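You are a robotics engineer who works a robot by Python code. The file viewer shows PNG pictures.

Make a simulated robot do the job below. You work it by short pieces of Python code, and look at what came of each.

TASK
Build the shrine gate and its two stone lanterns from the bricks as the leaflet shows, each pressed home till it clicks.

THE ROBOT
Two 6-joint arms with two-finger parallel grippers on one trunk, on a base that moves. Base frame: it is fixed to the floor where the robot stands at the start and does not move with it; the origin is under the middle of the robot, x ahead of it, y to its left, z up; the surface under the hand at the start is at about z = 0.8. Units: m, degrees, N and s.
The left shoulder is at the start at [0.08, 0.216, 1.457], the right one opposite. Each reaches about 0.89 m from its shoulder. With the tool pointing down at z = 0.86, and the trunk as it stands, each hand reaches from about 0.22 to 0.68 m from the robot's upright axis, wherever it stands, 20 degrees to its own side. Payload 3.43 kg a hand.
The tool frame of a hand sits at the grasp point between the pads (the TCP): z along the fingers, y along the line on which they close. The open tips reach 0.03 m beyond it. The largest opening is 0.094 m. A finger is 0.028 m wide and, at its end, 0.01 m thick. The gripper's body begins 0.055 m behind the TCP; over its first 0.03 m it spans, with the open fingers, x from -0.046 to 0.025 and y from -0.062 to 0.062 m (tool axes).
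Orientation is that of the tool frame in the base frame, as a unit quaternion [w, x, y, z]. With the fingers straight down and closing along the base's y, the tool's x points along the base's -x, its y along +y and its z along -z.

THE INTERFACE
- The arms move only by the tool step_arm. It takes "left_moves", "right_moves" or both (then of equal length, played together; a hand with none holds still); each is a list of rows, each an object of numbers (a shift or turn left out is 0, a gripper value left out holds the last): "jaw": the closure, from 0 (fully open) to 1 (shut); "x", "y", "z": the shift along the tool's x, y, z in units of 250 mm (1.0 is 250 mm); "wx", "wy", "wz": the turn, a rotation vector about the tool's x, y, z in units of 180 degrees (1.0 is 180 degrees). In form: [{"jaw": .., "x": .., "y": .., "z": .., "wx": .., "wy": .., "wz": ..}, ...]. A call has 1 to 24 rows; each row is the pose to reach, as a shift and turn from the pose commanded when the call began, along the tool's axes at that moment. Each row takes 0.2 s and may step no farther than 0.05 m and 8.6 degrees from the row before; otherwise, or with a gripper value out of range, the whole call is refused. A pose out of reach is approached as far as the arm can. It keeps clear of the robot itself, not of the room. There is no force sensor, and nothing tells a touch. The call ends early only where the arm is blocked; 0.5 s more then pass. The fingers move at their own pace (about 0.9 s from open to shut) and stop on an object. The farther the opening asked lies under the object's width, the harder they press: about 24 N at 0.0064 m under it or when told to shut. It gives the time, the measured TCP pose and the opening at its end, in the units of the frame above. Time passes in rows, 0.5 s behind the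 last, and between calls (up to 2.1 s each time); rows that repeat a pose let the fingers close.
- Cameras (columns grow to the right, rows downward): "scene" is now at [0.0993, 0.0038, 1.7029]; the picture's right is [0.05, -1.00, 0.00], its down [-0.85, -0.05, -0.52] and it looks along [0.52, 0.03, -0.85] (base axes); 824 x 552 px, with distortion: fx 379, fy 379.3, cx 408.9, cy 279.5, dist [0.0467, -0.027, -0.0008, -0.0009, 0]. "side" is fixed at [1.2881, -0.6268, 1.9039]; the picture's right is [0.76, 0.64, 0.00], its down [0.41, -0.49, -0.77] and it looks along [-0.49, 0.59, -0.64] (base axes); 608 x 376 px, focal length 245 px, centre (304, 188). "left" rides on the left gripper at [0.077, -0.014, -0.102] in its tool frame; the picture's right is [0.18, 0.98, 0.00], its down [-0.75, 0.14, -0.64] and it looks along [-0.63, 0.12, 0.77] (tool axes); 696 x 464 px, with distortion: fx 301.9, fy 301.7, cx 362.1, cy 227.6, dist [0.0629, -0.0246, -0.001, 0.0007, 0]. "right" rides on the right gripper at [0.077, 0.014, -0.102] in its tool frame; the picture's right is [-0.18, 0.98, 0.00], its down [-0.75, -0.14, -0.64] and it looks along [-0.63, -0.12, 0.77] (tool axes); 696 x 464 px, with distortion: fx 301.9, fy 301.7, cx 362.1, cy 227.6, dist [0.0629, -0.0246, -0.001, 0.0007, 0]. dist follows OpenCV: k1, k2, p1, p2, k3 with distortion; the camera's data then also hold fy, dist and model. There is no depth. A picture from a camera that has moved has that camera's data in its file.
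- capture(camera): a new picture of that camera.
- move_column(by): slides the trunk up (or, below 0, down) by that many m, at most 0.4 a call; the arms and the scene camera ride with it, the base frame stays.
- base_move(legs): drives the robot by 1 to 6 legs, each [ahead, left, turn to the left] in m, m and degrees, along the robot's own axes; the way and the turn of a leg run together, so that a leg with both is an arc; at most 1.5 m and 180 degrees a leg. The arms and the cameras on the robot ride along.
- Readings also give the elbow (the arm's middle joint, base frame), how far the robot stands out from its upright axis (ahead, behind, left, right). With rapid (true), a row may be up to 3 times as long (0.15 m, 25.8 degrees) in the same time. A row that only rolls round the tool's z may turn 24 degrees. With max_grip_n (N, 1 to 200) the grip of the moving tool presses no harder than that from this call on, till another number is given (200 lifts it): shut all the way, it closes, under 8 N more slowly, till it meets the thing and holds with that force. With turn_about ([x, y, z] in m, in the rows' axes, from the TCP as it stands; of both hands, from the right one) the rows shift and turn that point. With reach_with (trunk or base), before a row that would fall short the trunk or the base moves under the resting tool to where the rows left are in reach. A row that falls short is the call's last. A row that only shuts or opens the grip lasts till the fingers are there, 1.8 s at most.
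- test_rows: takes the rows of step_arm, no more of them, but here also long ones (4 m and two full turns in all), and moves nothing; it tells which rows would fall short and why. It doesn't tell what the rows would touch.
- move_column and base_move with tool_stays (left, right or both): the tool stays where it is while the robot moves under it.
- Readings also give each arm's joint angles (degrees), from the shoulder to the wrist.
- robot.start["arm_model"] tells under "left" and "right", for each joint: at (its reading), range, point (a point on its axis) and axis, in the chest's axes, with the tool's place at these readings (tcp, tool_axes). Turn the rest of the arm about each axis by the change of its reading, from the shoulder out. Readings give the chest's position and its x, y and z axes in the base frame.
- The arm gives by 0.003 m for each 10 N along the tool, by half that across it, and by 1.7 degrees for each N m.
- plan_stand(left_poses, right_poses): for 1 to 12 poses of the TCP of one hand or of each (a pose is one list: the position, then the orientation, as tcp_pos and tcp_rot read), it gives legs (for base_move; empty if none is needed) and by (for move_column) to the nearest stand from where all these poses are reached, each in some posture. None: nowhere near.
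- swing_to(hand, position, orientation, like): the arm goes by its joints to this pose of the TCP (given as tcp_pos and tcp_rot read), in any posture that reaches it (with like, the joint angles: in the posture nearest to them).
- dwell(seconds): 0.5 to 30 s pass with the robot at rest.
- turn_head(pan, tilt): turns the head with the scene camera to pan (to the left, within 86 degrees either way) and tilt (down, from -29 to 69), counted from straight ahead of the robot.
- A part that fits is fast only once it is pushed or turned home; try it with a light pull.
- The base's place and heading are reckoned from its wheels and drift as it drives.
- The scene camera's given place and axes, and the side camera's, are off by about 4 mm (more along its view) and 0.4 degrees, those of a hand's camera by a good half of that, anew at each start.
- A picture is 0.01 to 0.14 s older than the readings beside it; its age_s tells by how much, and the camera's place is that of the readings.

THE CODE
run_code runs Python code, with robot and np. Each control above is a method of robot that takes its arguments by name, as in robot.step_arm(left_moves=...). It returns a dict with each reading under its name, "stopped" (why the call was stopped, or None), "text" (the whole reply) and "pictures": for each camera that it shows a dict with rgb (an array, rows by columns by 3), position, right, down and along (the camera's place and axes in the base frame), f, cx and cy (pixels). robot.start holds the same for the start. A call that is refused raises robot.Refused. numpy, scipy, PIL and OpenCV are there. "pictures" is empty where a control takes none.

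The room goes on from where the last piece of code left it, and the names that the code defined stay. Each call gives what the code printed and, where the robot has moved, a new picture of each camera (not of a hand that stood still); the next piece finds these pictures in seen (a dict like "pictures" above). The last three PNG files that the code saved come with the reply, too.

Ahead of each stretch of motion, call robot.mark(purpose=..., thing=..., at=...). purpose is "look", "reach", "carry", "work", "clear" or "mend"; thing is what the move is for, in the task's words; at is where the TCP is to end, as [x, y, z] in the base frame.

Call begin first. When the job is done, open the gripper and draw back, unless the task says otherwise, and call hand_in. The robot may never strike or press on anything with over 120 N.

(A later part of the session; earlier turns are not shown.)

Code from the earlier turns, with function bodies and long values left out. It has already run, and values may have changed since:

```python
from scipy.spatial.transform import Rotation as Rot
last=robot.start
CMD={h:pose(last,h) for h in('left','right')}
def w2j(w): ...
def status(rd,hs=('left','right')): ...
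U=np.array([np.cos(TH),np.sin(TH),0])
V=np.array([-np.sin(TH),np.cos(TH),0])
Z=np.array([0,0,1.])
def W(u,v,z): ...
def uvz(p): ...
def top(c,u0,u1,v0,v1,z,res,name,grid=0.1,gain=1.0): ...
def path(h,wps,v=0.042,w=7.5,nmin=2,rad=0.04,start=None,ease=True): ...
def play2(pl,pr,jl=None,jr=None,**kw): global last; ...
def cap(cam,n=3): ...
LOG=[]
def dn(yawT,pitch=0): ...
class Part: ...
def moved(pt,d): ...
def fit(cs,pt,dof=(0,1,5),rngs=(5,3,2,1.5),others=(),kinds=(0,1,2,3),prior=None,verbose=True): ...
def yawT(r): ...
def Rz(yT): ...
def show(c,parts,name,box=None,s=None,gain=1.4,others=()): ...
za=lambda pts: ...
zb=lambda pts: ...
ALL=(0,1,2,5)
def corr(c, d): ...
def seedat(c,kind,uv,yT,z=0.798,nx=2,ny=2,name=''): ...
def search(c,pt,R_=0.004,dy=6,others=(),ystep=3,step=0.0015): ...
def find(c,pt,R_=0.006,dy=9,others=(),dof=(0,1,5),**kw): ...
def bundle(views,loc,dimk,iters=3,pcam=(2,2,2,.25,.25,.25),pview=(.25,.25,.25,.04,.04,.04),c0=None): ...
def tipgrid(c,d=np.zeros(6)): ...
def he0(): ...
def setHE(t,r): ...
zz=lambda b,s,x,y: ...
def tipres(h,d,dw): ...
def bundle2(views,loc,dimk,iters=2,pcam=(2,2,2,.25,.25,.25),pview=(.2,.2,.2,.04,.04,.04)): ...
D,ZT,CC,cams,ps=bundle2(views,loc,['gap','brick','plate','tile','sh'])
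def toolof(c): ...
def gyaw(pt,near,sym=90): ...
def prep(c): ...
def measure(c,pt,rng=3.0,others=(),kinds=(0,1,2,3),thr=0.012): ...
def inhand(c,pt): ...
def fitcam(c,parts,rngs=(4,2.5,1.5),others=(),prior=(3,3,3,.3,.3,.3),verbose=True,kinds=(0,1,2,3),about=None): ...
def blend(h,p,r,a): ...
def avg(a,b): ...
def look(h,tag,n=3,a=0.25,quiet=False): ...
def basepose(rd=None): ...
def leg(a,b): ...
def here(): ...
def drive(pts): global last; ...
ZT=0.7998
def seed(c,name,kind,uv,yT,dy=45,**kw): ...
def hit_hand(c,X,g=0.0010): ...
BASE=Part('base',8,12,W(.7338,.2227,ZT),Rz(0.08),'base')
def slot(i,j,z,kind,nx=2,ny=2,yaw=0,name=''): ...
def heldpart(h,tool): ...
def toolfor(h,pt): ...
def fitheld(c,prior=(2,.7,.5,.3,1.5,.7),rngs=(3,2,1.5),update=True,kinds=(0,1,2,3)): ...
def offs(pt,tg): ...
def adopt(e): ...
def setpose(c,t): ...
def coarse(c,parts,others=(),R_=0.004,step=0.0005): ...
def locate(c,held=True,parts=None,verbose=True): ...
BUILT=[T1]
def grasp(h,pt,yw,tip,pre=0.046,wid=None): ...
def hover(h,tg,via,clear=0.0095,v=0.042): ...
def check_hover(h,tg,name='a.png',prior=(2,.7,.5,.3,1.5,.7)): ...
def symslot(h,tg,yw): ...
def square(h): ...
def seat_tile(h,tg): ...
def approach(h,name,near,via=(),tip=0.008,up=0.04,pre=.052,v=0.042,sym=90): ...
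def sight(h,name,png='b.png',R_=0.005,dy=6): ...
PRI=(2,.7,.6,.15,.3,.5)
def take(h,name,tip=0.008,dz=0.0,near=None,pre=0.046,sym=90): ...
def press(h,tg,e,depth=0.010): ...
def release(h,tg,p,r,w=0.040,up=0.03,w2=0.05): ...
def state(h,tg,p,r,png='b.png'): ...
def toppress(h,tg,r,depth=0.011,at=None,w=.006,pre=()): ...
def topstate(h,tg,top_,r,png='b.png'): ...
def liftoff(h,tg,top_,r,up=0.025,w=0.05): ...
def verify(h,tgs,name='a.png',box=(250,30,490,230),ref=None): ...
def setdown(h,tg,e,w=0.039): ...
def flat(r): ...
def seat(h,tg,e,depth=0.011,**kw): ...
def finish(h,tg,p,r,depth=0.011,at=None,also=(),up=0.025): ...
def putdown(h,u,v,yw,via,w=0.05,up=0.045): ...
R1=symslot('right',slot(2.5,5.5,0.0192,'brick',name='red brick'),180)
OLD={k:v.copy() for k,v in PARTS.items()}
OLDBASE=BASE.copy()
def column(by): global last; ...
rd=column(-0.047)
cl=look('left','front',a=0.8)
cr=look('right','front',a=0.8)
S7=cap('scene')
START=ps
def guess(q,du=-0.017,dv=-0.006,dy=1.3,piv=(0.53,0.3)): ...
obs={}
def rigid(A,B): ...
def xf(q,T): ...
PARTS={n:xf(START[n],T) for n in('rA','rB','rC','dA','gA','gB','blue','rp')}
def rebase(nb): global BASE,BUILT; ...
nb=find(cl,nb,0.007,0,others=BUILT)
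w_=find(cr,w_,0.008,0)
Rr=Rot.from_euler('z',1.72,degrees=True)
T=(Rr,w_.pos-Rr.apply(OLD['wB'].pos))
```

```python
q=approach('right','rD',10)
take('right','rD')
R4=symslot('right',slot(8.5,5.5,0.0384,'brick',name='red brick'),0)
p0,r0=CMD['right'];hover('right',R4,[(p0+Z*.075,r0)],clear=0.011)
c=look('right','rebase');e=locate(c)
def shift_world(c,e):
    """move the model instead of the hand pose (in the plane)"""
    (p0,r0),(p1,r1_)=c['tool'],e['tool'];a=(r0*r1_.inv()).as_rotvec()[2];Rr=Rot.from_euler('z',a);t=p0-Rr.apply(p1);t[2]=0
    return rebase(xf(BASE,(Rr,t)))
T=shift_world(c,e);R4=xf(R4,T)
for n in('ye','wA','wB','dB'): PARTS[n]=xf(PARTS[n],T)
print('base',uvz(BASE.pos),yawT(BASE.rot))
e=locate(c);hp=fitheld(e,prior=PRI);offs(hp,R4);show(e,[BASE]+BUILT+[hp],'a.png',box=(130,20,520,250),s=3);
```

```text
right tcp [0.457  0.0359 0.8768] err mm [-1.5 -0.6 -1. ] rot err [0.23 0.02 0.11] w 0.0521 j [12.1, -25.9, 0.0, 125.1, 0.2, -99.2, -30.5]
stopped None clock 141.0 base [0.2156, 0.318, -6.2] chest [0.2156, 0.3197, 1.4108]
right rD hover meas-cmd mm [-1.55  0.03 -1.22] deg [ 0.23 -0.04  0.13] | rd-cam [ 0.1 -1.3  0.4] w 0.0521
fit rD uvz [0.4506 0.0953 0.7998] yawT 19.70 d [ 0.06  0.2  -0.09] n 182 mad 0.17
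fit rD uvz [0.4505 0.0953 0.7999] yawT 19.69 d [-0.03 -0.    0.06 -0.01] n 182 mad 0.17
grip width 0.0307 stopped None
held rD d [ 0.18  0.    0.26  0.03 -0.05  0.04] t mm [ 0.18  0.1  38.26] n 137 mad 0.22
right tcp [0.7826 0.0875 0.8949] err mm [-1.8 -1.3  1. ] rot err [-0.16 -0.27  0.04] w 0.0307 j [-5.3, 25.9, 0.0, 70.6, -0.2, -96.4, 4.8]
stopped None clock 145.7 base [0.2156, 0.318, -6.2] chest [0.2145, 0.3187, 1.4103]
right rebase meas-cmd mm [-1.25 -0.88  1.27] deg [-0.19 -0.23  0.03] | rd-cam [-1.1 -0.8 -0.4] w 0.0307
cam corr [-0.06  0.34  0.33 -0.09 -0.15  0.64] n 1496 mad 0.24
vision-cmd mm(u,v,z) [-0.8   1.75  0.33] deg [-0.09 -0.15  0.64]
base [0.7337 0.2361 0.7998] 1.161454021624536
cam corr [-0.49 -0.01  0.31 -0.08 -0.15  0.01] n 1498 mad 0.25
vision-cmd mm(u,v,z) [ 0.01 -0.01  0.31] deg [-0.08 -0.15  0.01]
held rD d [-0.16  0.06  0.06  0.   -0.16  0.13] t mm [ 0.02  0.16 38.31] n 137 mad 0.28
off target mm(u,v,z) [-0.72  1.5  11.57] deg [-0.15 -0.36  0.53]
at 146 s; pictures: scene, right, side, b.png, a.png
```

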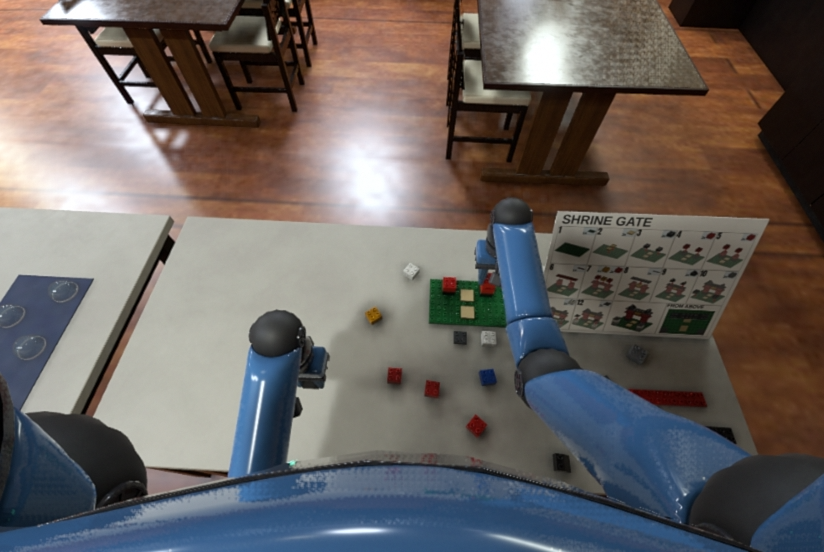

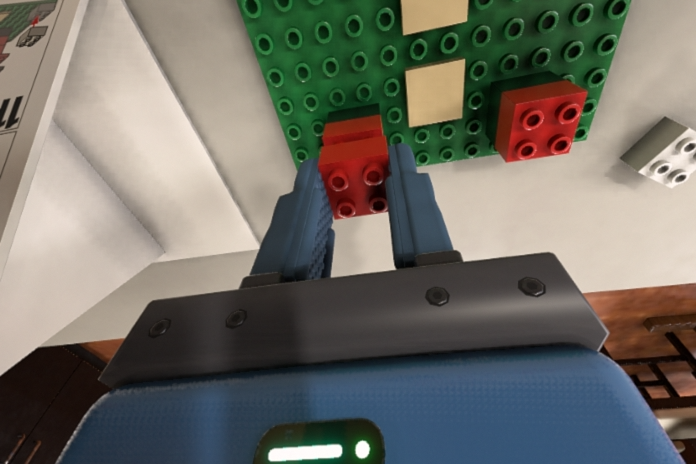

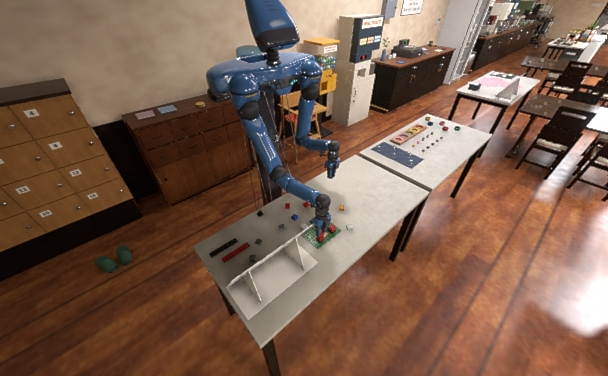

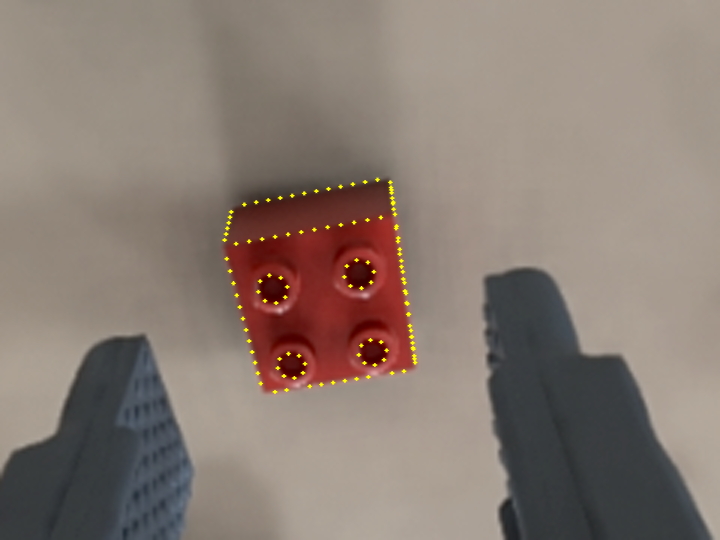

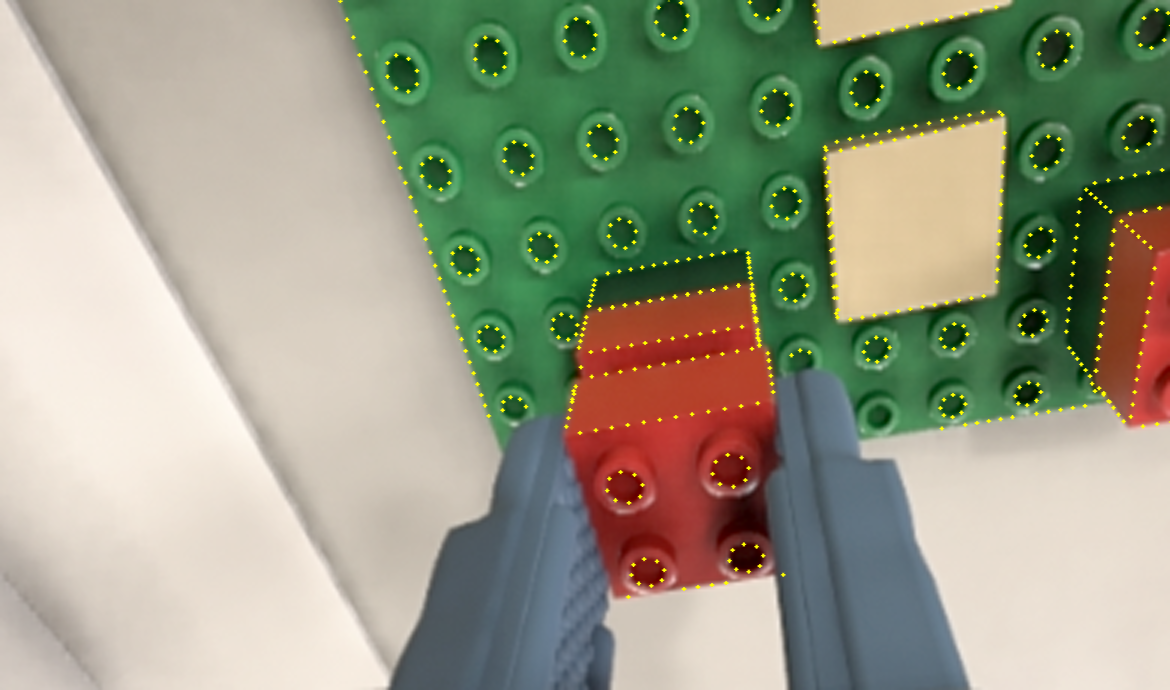

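```python
e=seat('right',R4,e,also=[R1])
if e is not None:
    q=approach('right','rC',35,via=[(W(.70,.195,.92),dn(5))])
    take('right','rC')
    R3=symslot('right',slot(2.5,5.5,0.0384,'brick',name='red brick'),0)
    p0,r0=CMD['right'];hover('right',R3,[(p0+Z*.075,r0)]);e=check_hover('right',R3,prior=PRI,name='c.png')
```

```text
vision-cmd [ 0.23 -0.2  -0.28]
set: height only 3.48; free off target mm(u,v,z) [ 0.11 -0.14  3.24] deg [ 0.    0.   -0.24]
right tcp [0.7845 0.0871 0.8984] err mm [-0.2  0.  11.1] rot err [ 0.12  0.11 -0.31] w 0.0052 j [-4.9, 26.6, 0.0, 69.7, 0.2, -96.6, 5.4]
stopped None clock 149.8 base [0.2155, 0.318, -6.2] chest [0.2119, 0.321, 1.4105]
tips vs home top mm [-0.4  -0.21  0.15] deg [ 0.22  0.03 -0.41] give mm 11.1
cam corr [ 0.18 -0.19 -0.21  0.2   0.24 -0.43] n 1740 mad 0.21
vision-cmd mm(u,v,z) [ 0.76 -0.59 -0.21] deg [ 0.2   0.24 -0.43]
red brick height only: 0.09 mm; free: off target mm(u,v,z) [-0.39 -0.    0.86] deg [ 0.    0.   -0.44]
red brick height only: -0.10 mm; free: off target mm(u,v,z) [-0.26 -0.28  0.51] deg [0.   0.   0.09]
right tcp [0.4575 0.1573 0.8779] err mm [-1.7 -1.1  0.1] rot err [-0.06 -0.15  0.05] w 0.0514 j [-24.2, -25.9, 0.0, 125.1, -0.2, -99.1, -26.2]
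stopped None clock 153.5 base [0.2156, 0.318, -6.2] chest [0.2155, 0.3205, 1.41]
right rC hover meas-cmd mm [-1.26 -1.35 -0.41] deg [-0.08 -0.1   0.1 ] | rd-cam [-0.8  0.4  1. ] w 0.0514
fit rC uvz [0.435  0.2191 0.7998] yawT 51.32 d [ 0.09 -0.15 -0.29] n 173 mad 0.19
fit rC uvz [0.435  0.2192 0.7997] yawT 51.32 d [ 0.02  0.02 -0.06  0.  ] n 173 mad 0.18
grip width 0.0306 stopped None
held rC d [ 0.99  0.02 -0.28  0.02 -0.13  0.42] t mm [ 0.99  0.12 37.72] n 136 mad 0.28
right tcp [0.7979 0.1833 0.8913] err mm [ 1.5  1.1 -0.5] rot err [-0.03  0.1   0.19] w 0.0306 j [-15.4, 29.9, 0.0, 63.4, 0.1, -93.5, 15.0]
stopped None clock 158.7 base [0.2156, 0.318, -6.2] chest [0.2152, 0.3205, 1.41]
right red brick hover meas-cmd mm [ 0.97  0.27 -1.17] deg [-0.05 -0.01  0.26] | rd-cam [1.1 1.6 1.3] w 0.0306
cam corr [0.01 0.03 0.36 0.13 0.01 0.11] n 1688 mad 0.24
vision-cmd mm(u,v,z) [0.93 0.66 0.36] deg [0.13 0.01 0.11]
held rC d [ 0.04  0.13 -0.19  0.01 -0.18  0.15] t mm [ 1.03  0.25 37.53] n 138 mad 0.30
off target mm(u,v,z) [1.12 0.94 9.75] deg [ 0.09 -0.17  0.02]
at 159 s; pictures: scene, right, side, a.png, b.png, c.png
```

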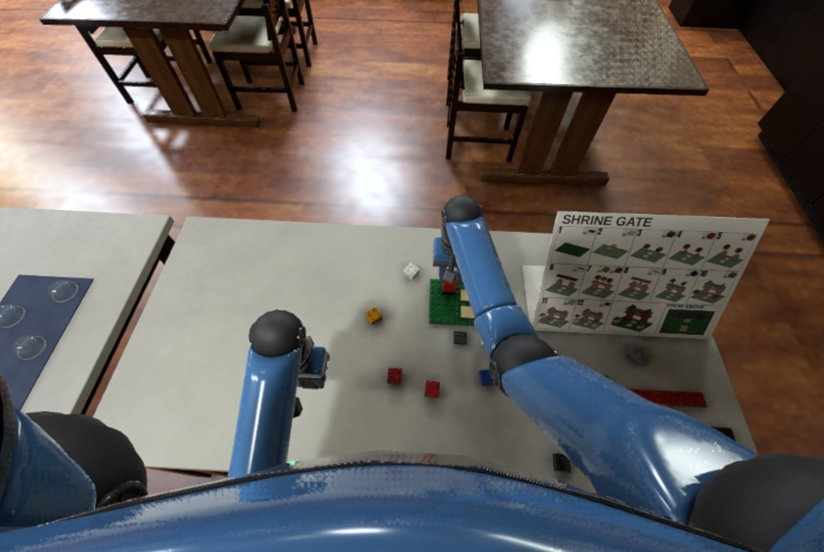

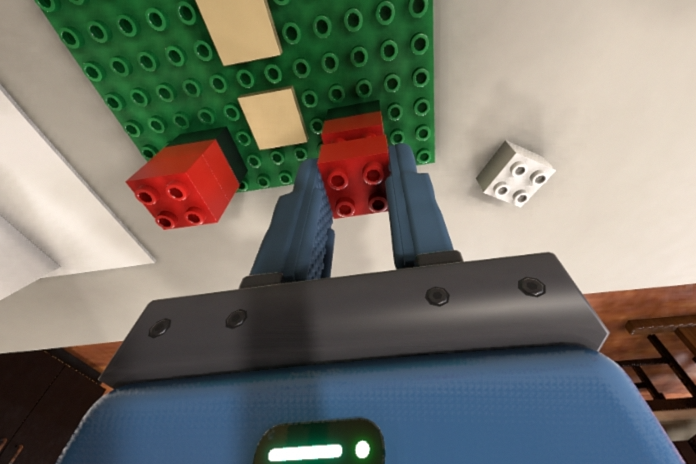

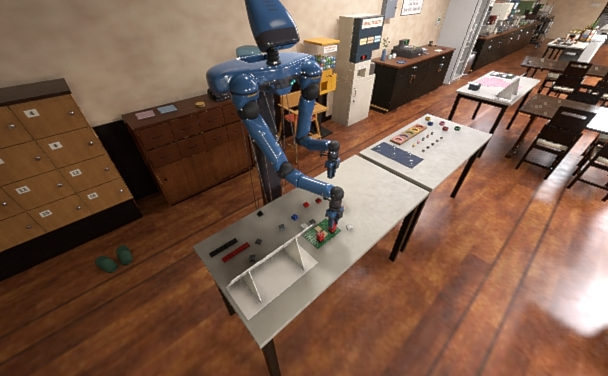

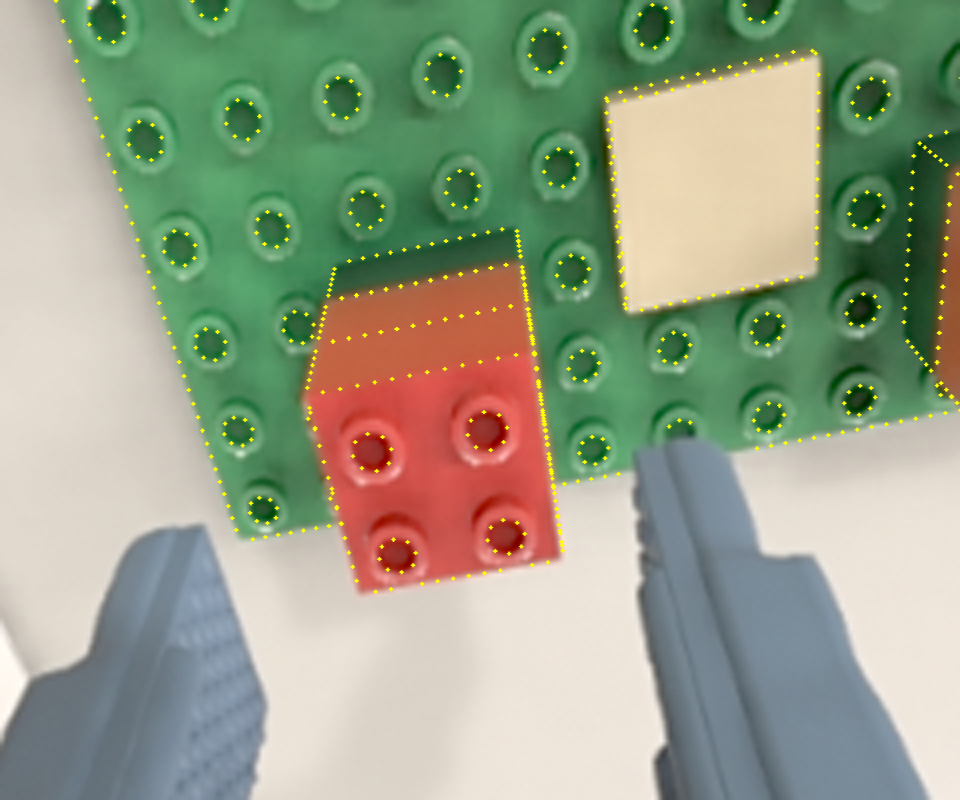

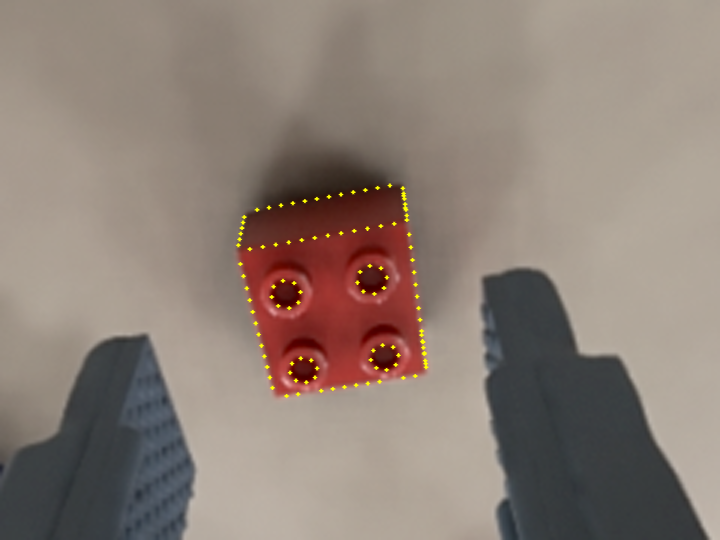

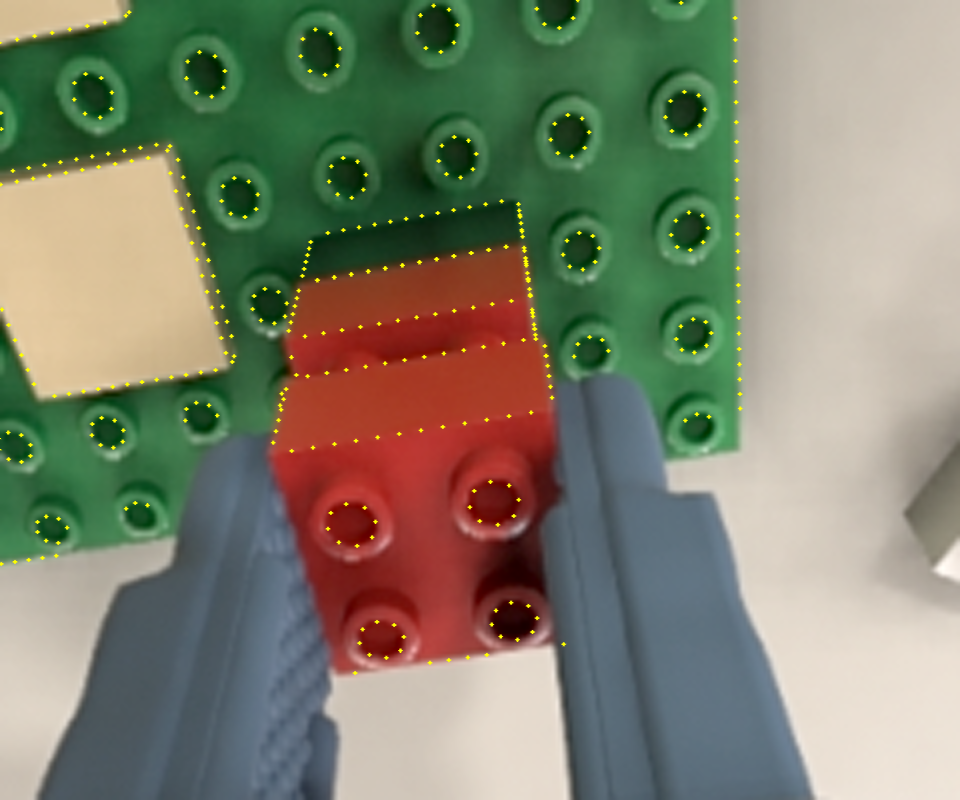

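```python
e=seat('right',R3,e,also=[R4])
if e is not None:
    q=approach('right','rp',-90,via=[(W(.63,.20,.925),dn(-25))],tip=0.0018,sym=90)
```

```text
vision-cmd [ 0.16  0.1  -0.22]
set: height only 3.31; free off target mm(u,v,z) [-0.01  0.05  3.32] deg [ 0.    0.   -0.19]
right tcp [0.7944 0.1832 0.8976] err mm [-0.9  0.7 10.3] rot err [-0.01 -0.23  0.26] w 0.0059 j [-15.4, 29.6, 0.0, 64.8, 0.0, -94.4, 15.4]
stopped None clock 162.6 base [0.2155, 0.318, -6.2] chest [0.2105, 0.3199, 1.4111]
tips vs home top mm [-0.79 -0.42  0.46] deg [ 0.13 -0.25  0.13] give mm 11.5
cam corr [ 0.44 -0.03 -0.69  0.03  0.09  0.12] n 1972 mad 0.21
vision-cmd mm(u,v,z) [ 0.44  0.03 -0.69] deg [0.03 0.09 0.12]
red brick height only: 0.02 mm; free: off target mm(u,v,z) [-0.48 -0.    0.99] deg [ 0.    0.   -0.52]
red brick height only: 0.04 mm; free: off target mm(u,v,z) [-0.11  0.23  0.33] deg [0.   0.   0.19]
right tcp [ 0.4962 -0.2694  0.8741] err mm [-2.3  0.6  2.5] rot err [-0.33 -0.15  0.18] w 0.0519 j [52.6, 11.6, 0.0, 87.9, 0.1, -99.3, 36.5]
stopped None clock 167.5 base [0.2156, 0.318, -6.2] chest [0.2152, 0.3199, 1.4105]
right rp hover meas-cmd mm [-2.42  0.17  1.87] deg [-0.27 -0.19  0.21] | rd-cam [0.2 0.9 1.3] w 0.0519
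fit rp uvz [ 0.5324 -0.2011  0.7998] yawT 1.80 d [ 0.07  0.55 -0.26] n 501 mad 0.31
fit rp uvz [ 0.5323 -0.2023  0.7976] yawT 1.83 d [-0.31 -1.2  -2.17  0.04] n 536 mad 0.18
at 168 s; pictures: scene, right, side, a.png, b.png
```

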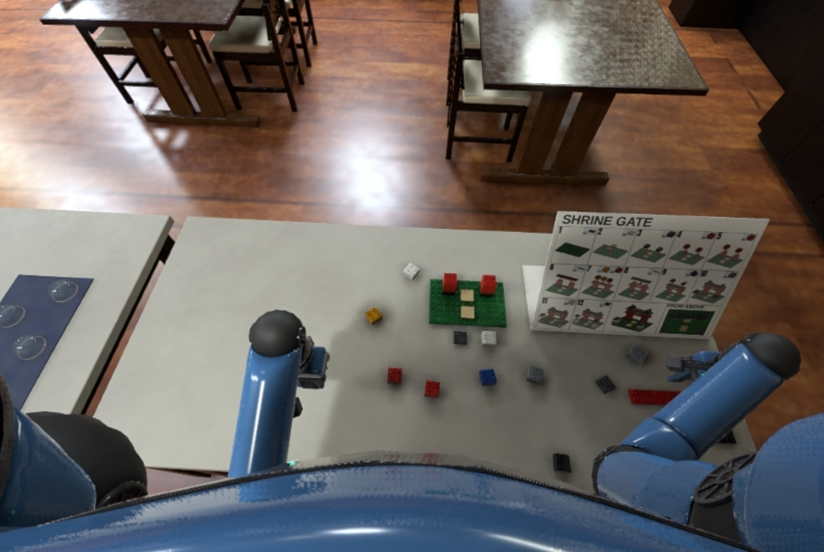

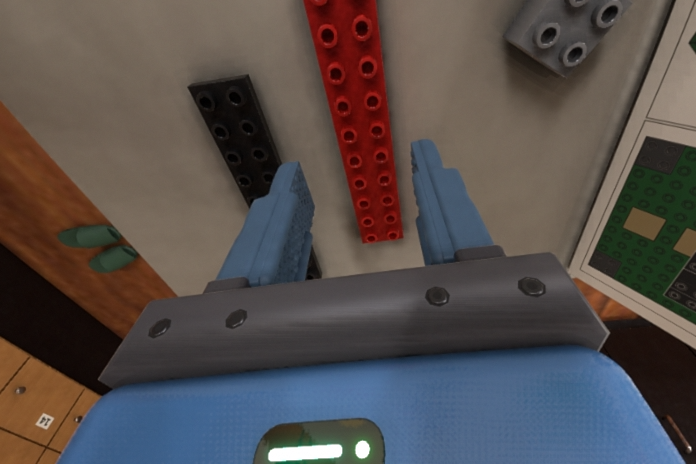

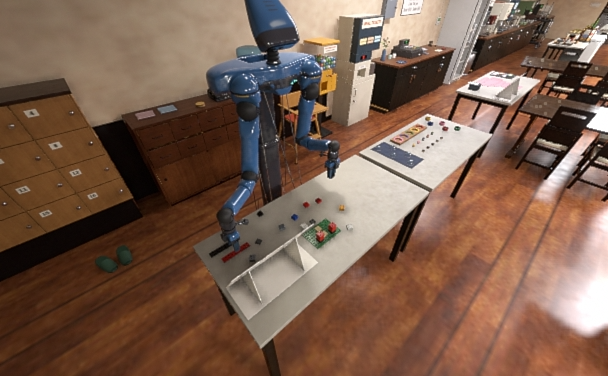

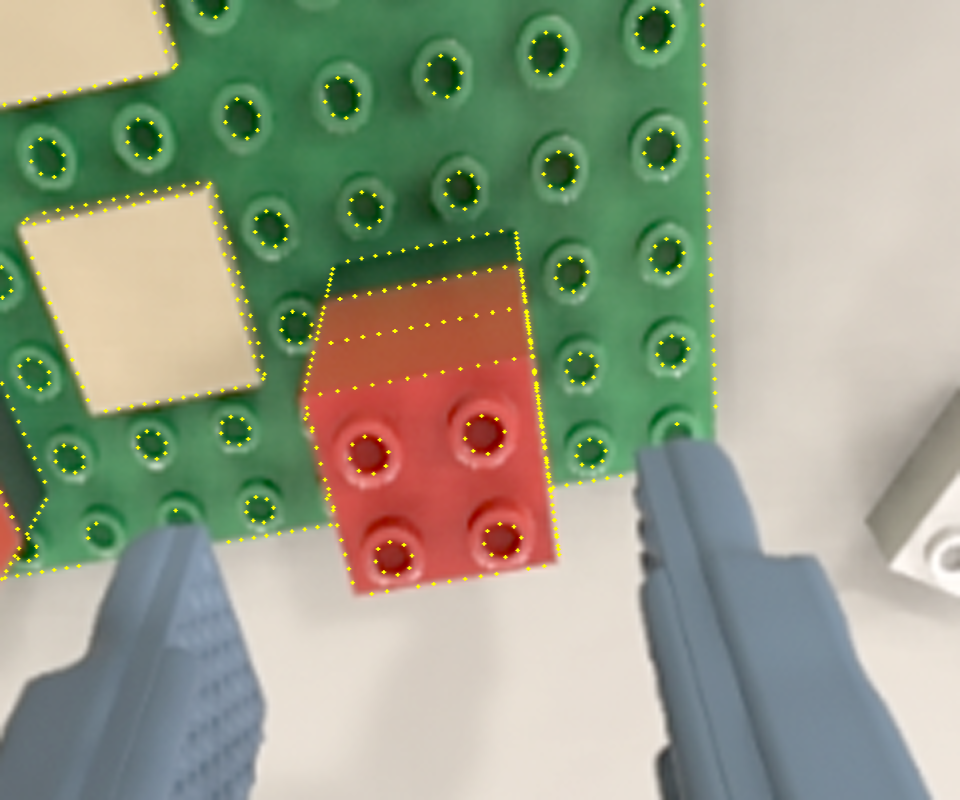

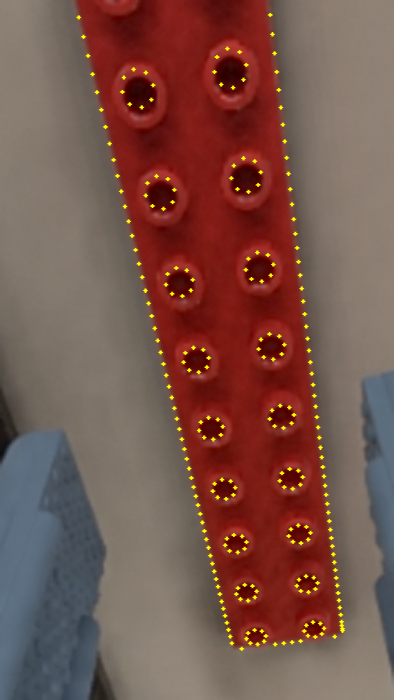

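```python
cR=[c for c in LOG if c['hand']=='right'][-1]
PARTS['rp']=fit(cR,PARTS['rp'],ALL,rngs=(2,1.5,1.5))
PARTS['kp']=find(cR,PARTS['kp'],0.007,3);k_=fit(cR,PARTS['kp'],ALL,rngs=(2,1.5,1.5))
PARTS['gB']=find(cR,PARTS['gB'],0.005,3)
c=take('right','rp',tip=0.0016,dz=0.0003)
PB=(2,.7,.6,.15,.5,.5)
B1=symslot('right',slot(5.5,5.5,0.0576,'plate',nx=2,ny=10,name='red beam'),-90)
p0,r0=CMD['right'];hover('right',B1,[(p0+Z*.07,r0),(W(.63,.215,.925),dn(-89))])
c=look('right','beam hover');e=locate(c);hp=fitheld(e,prior=PB);offs(hp,B1);show(e,[BASE]+BUILT+[hp],'a.png',box=(200,0,620,280),s=3);
```

```text
fit rp uvz [ 0.5323 -0.2023  0.7976] yawT 1.84 d [-0.31 -1.2  -2.17  0.04] n 538 mad 0.18
fit kp uvz [ 0.4626 -0.2379  0.7998] yawT 0.68 d [-0.18 -0.61 -0.32] n 274 mad 0.41
fit kp uvz [ 0.4615 -0.2387  0.7972] yawT 0.79 d [-1.22 -0.72 -2.59  0.11] n 291 mad 0.29
fit gB uvz [ 0.6262 -0.1569  0.7998] yawT -35.40 d [ 0.15  0.05 -0.95] n 115 mad 0.30
grip width 0.0309 stopped None
held rp d [-0.02 -0.04  0.14  0.09  0.21 -0.17] t mm [-0.02  0.06 31.74] n 462 mad 0.23
right tcp [0.7888 0.1351 0.9049] err mm [-1.1  0.2 -0.1] rot err [-0.26  0.09 -0.14] w 0.0309 j [-10.6, 27.1, 0.0, 70.4, -0.5, -97.6, 101.0]
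stopped None clock 173.8 base [0.2156, 0.318, -6.2] chest [0.2149, 0.3194, 1.4105]
right beam hover meas-cmd mm [-1.16 -0.44  0.04] deg [-0.3   0.1  -0.06] | rd-cam [ 0.   1.2 -0.3] w 0.0309
cam corr [-0.35  0.   -0.19 -0.18 -0.17 -0.14] n 824 mad 0.22
vision-cmd mm(u,v,z) [-1.4   0.32 -0.19] deg [-0.18 -0.17 -0.14]
held rp d [ 0.18  0.07 -0.29  0.06  0.2   0.05] t mm [ 0.15  0.13 31.45] n 450 mad 0.22
off target mm(u,v,z) [-1.5   0.26  9.61] deg [-0.05 -0.1  -0.21]
at 174 s; pictures: scene, right, side, a.png
```

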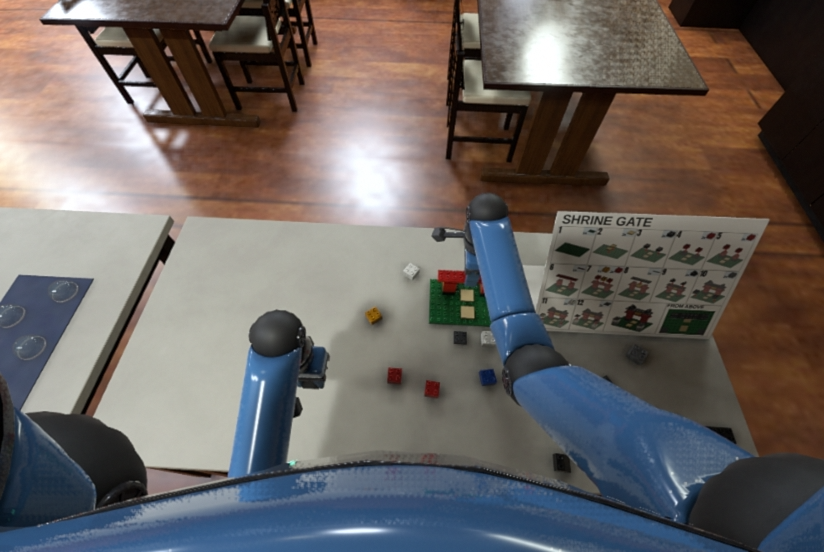

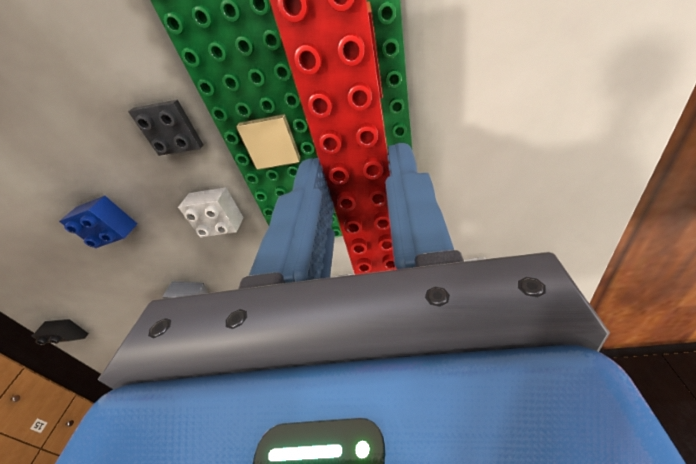

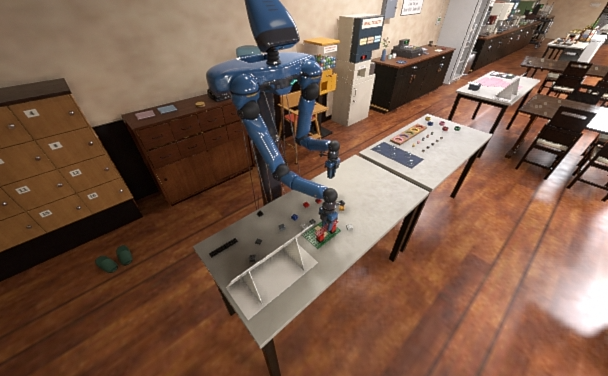

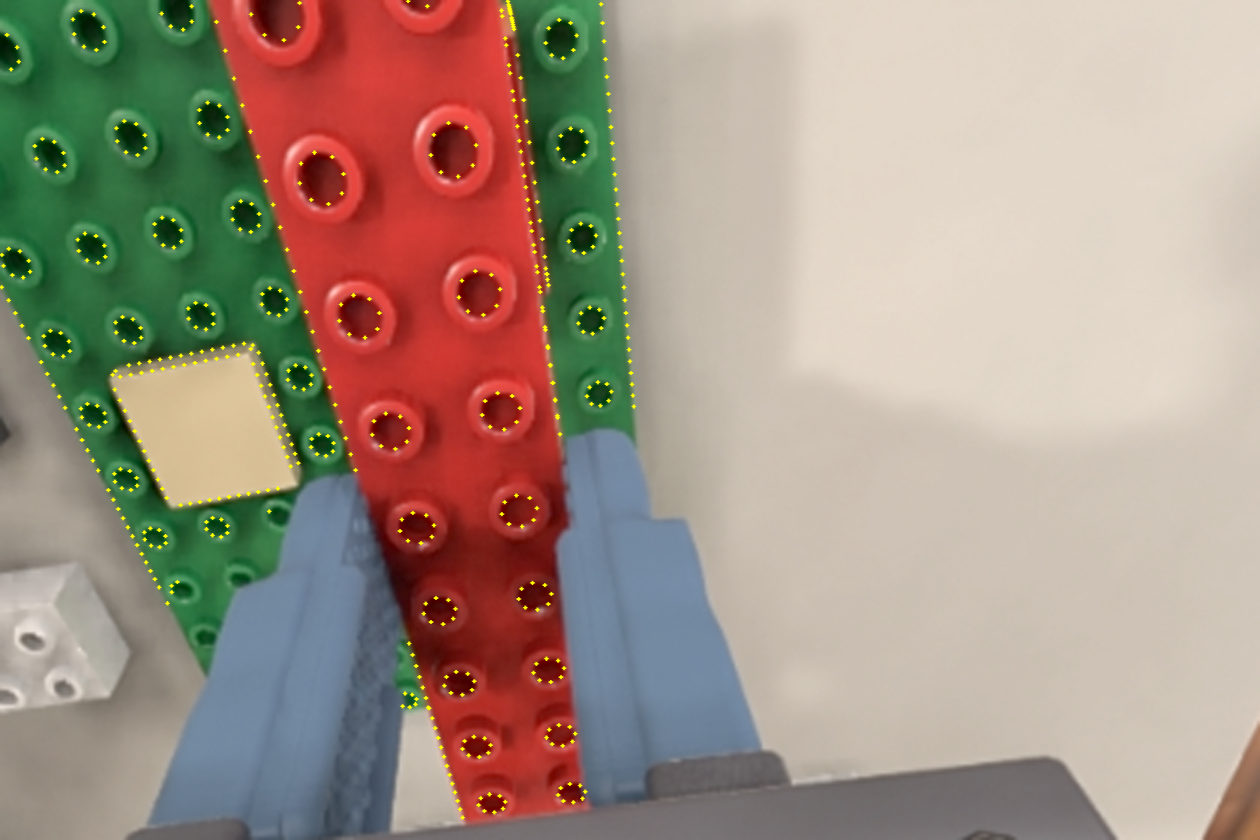

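```python
e=seat('right',B1,e,depth=0.015)
if e is not None:
    q=fit(e,B1,(0,1,2,3,4,5),rngs=(2.5,2,1.5),others=[x for x in BUILT if x is not B1]);offs(q,B1)
```

```text
vision-cmd [ 0.06 -0.22  0.06]
set: height only 3.95; free off target mm(u,v,z) [-0.19  0.13  4.06] deg [0. 0. 0.]
NOT SITTING WELL
at 175 s; pictures: scene, right, side, b.png
```

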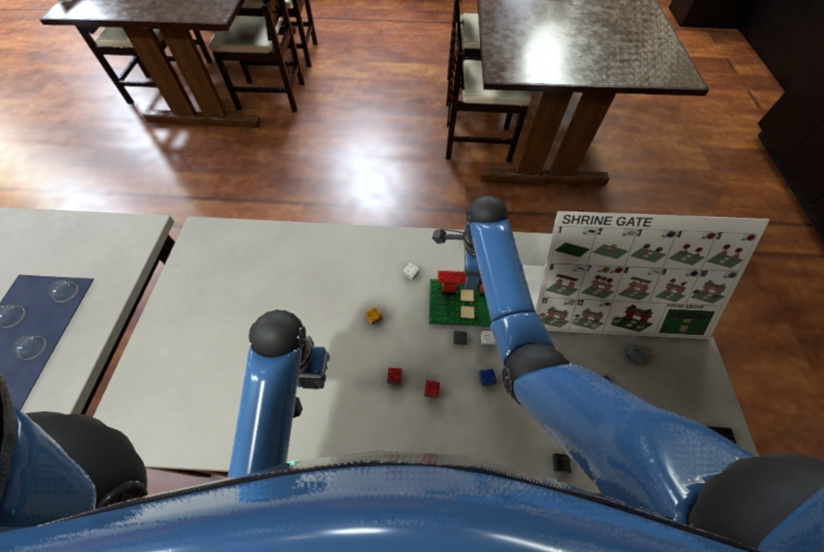

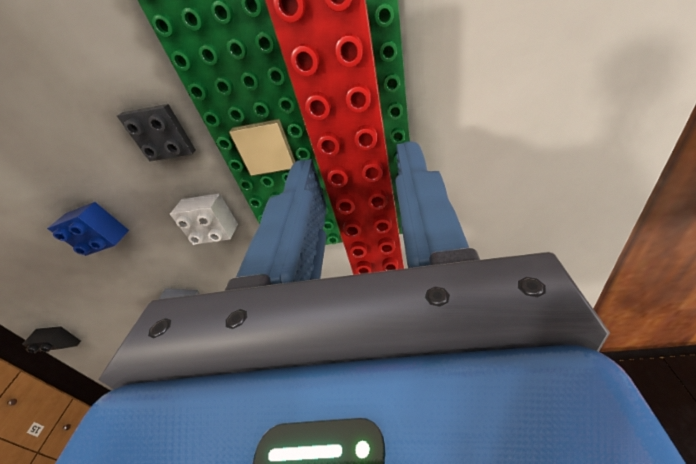

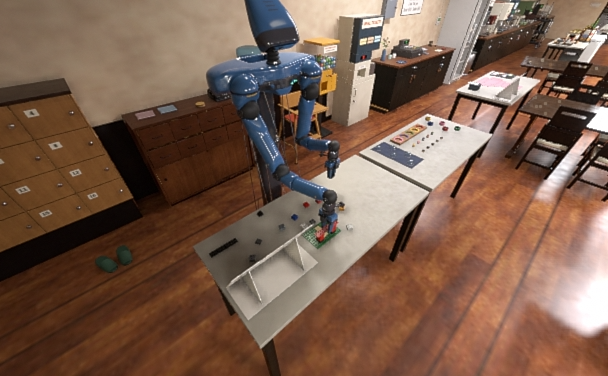

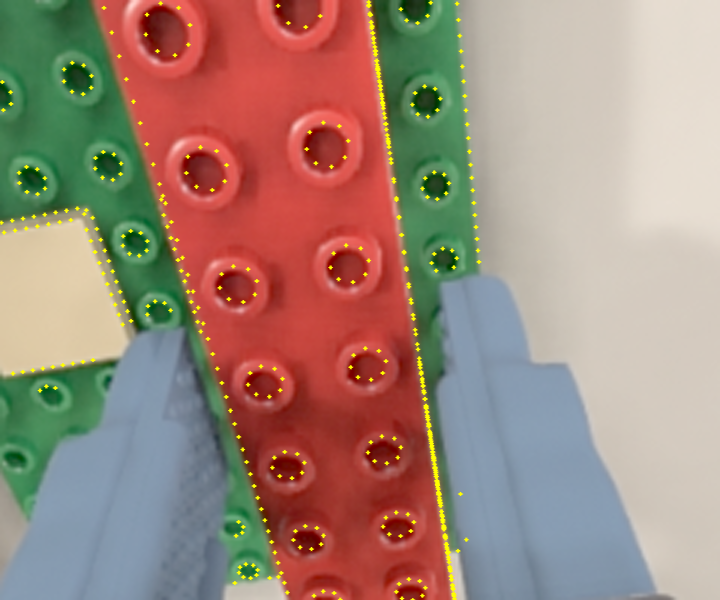

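```python
c=look('right','set',n=6,a=0,quiet=True);s=moved(B1,np.array([0,0,4.,0,0,0]));s.loose=1
c=setpose(c,CMD['right']);ref=[BASE]+BUILT
e=fitcam(coarse(c,ref,[s]),ref,rngs=(2.5,2,1.5),others=[s])
q=fit(e,s,(0,1,2,3,4,5),rngs=(2.5,2,1.5),others=BUILT);d,a=offs(q,B1)
if np.hypot(d[0],d[1])<0.6 and abs(a[2])<0.4 and abs(a[0])<0.8:
    p,r=toolfor('right',B1);e=finish('right',B1,p,r,depth=0.015)
    q=fit(e,B1,(0,1,2,3,4,5),rngs=(2.5,2,1.5),others=[x for x in BUILT if x is not B1]);offs(q,B1)
```

```text
cam corr [-0.45 -0.23  0.04  0.13 -0.26 -0.1 ] n 795 mad 0.22
fit red beam uvz [0.7656 0.2373 0.8685] yawT 1.15 d [-0.03  0.57  0.72  0.61 -0.29 -0.01] n 515 mad 0.23
off target mm(u,v,z) [-0.09  0.57  4.72] deg [ 0.61 -0.29 -0.01]
right tcp [0.7914 0.1352 0.9047] err mm [ 1.4  0.4 15. ] rot err [ 0.08 -0.09 -0.15] w 0.006 j [-10.2, 28.2, 0.0, 68.2, 0.1, -96.5, 100.6]
stopped None clock 177.4 base [0.2155, 0.318, -6.2] chest [0.2108, 0.3216, 1.4107]
tips vs home top mm [0.5  0.22 0.66] deg [-0.15 -0.44 -0.2 ] give mm 15.7
cam corr [ 0.02 -0.06 -0.71 -0.09 -0.01  0.07] n 1882 mad 0.18
vision-cmd mm(u,v,z) [ 0.59 -0.49 -0.71] deg [-0.09 -0.01  0.07]
red beam height only: 0.01 mm; free: off target mm(u,v,z) [-0.04  0.03  0.05] deg [ 0.    0.   -0.01]
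fit red beam uvz [0.7657 0.2371 0.8646] yawT 1.12 d [ 0.06  0.39  0.79  0.59 -0.04 -0.04] n 590 mad 0.19
off target mm(u,v,z) [0.02 0.39 0.79] deg [ 0.59 -0.04 -0.04]
at 179 s; pictures: scene, right, side, b.png, a.png
```

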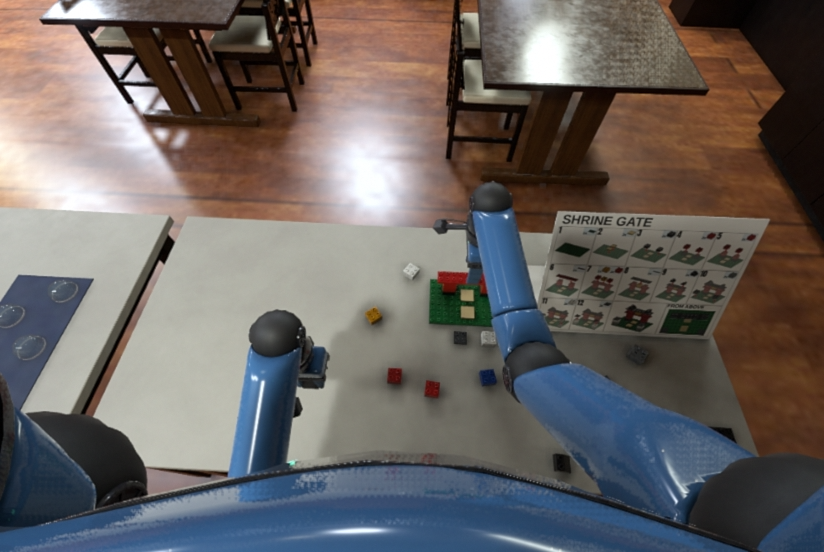

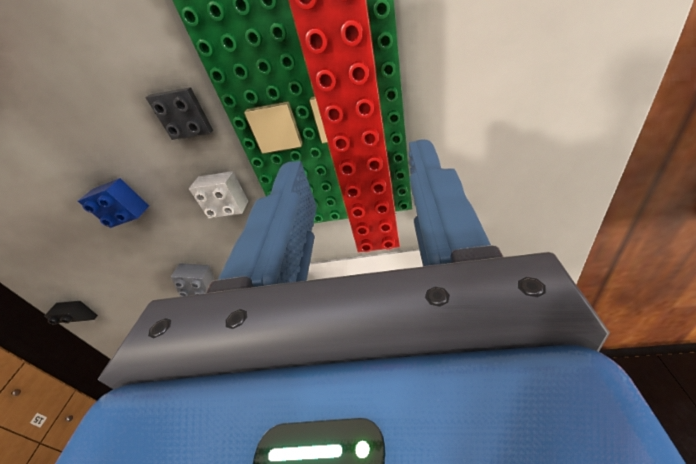

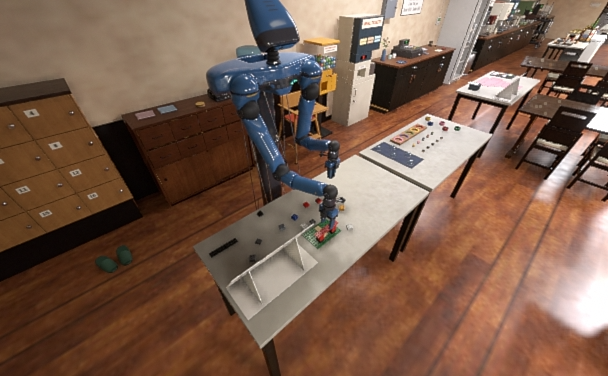

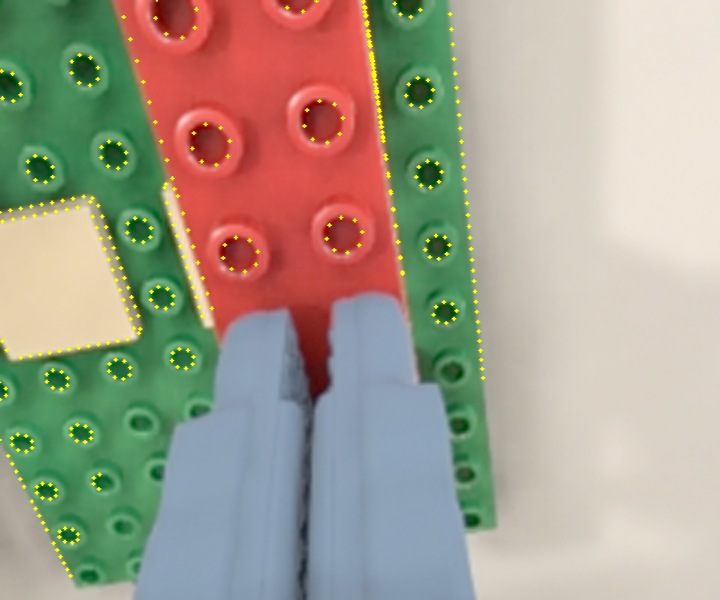

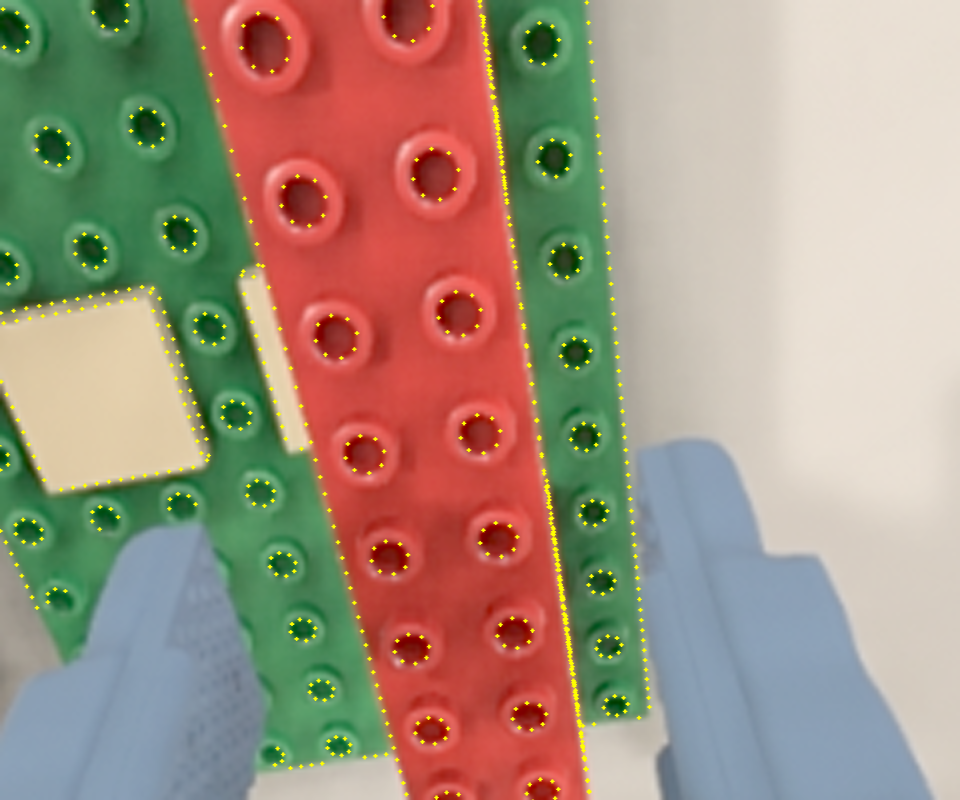

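```python
def verify(h,tgs,name='a.png',box=(250,30,490,230),ref=None):
    c=look(h,'verify',a=0,quiet=True);c=setpose(c,CMD[h]);new=tgs[0];ref=ref or [BASE]+[q for q in BUILT if q is not new]
    for q in ref: q.loose=0
    s=moved(new,np.array([0,0,1.,0,0,0]));s.loose=1
    e=fitcam(coarse(c,ref,[new,s]),ref,rngs=(2.5,2,1.5),others=[new,s],verbose=False);print('vision-cmd',(uvz(e['tool'][0]-CMD[h][0])*1e3).round(2))
    for tg in tgs:
        oth=[q for q in [BASE]+BUILT if q is not tg]
        try:
            q=fit(e,moved(tg,np.array([0,0,1.,0,0,0])),(2,),rngs=(3,2,1.5),others=oth,verbose=False);q2=fit(e,q,(0,1,2,5),rngs=(2,1.5),others=oth,verbose=False,prior=(2,2,2,2))
            print(tg.name,'height only: %.2f mm'%((q.pos-tg.pos)[2]*1e3),end='; free: ');offs(q2,tg)
        except Exception as ex: print(tg.name,'not seen',ex)
    show(e,[BASE]+BUILT,name,box=box,s=3,gain=1.8);return e
e=verify('right',[B1])
rB_=PARTS['rB'];pg=rB_.pos+Z*.036
robot.mark(purpose='reach',thing='red brick',at=pg.tolist())
b=path('right',[(W(.69,.26,.935),dn(-90)),(pg+Z*.04,dn(gyaw(rB_,-90)))],rad=.06)
a=path('left',[(W(.46,.65,.93),CMD['left'][1])],nmin=len(b))
rd=play2(a,b,1,w2j(.052));status(rd)
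q=sight('right','rB');take('right','rB',tip=0.006)
R6=symslot('right',slot(8.5,5.5,0.064,'brick',name='red brick'),-90)
p0,r0=CMD['right'];hover('right',R6,[(p0+Z*.085,r0)]);e=check_hover('right',R6,prior=PRI,name='c.png')
```

```text
vision-cmd [-0.29  0.    0.21]
red beam height only: 0.16 mm; free: off target mm(u,v,z) [-0.18  0.05  0.22] deg [0.   0.   0.03]
left tcp [0.5395 0.5849 0.9305] err mm [-1.4  0.5  0.5] rot err [-0.12 -0.14 -0.1 ] w 0.0306 j [21.2, -18.3, 0.0, 129.5, 0.2, -111.2, -21.1]
right tcp [0.5403 0.2458 0.8774] err mm [-0.1  0.6  1.6] rot err [0.18 0.14 0.3 ] w 0.0522 j [-35.1, -7.5, 0.0, 110.8, 0.3, -103.3, 130.9]
stopped None clock 180.6 base [0.2156, 0.318, -6.2] chest [0.2152, 0.3201, 1.41]
right rB hover meas-cmd mm [-0.3   0.42  1.52] deg [0.17 0.22 0.24] | rd-cam [0.3 0.4 0.2] w 0.0522
fit rB uvz [0.5048 0.315  0.7998] yawT -4.78 d [-0.22  0.64 -0.21] n 169 mad 0.39
fit rB uvz [0.5044 0.3137 0.797 ] yawT -4.70 d [-0.55 -1.27 -2.78  0.08] n 172 mad 0.25
grip width 0.0306 stopped None
held rB d [-0.88  0.05  1.12  0.   -0.2   0.  ] t mm [-0.88  0.15 37.12] n 118 mad 0.29
right tcp [0.785  0.0887 0.9168] err mm [ 0.3  0.9 -0. ] rot err [ 0.05  0.09 -0.15] w 0.0306 j [-5.0, 26.3, 0.0, 73.9, 0.4, -100.3, 95.4]
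stopped None clock 185.5 base [0.2156, 0.318, -6.2] chest [0.215, 0.3203, 1.41]
right red brick hover meas-cmd mm [ 0.46  1.38 -0.03] deg [ 0.06  0.09 -0.13] | rd-cam [-0.3 -1.   0. ] w 0.0306
cam corr [-0.16  0.14  0.35  0.06 -0.1  -0.15] n 1100 mad 0.20
vision-cmd mm(u,v,z) [-0.17  0.12  0.35] deg [ 0.06 -0.1  -0.15]
held rB d [ 0.06 -0.1   0.18 -0.01 -0.38  0.04] t mm [-0.82  0.05 37.31] n 122 mad 0.24
off target mm(u,v,z) [-0.15  0.59  9.66] deg [-0.31 -0.05 -0.22]
at 185 s; pictures: scene, right, left, side, a.png, b.png, c.png
```

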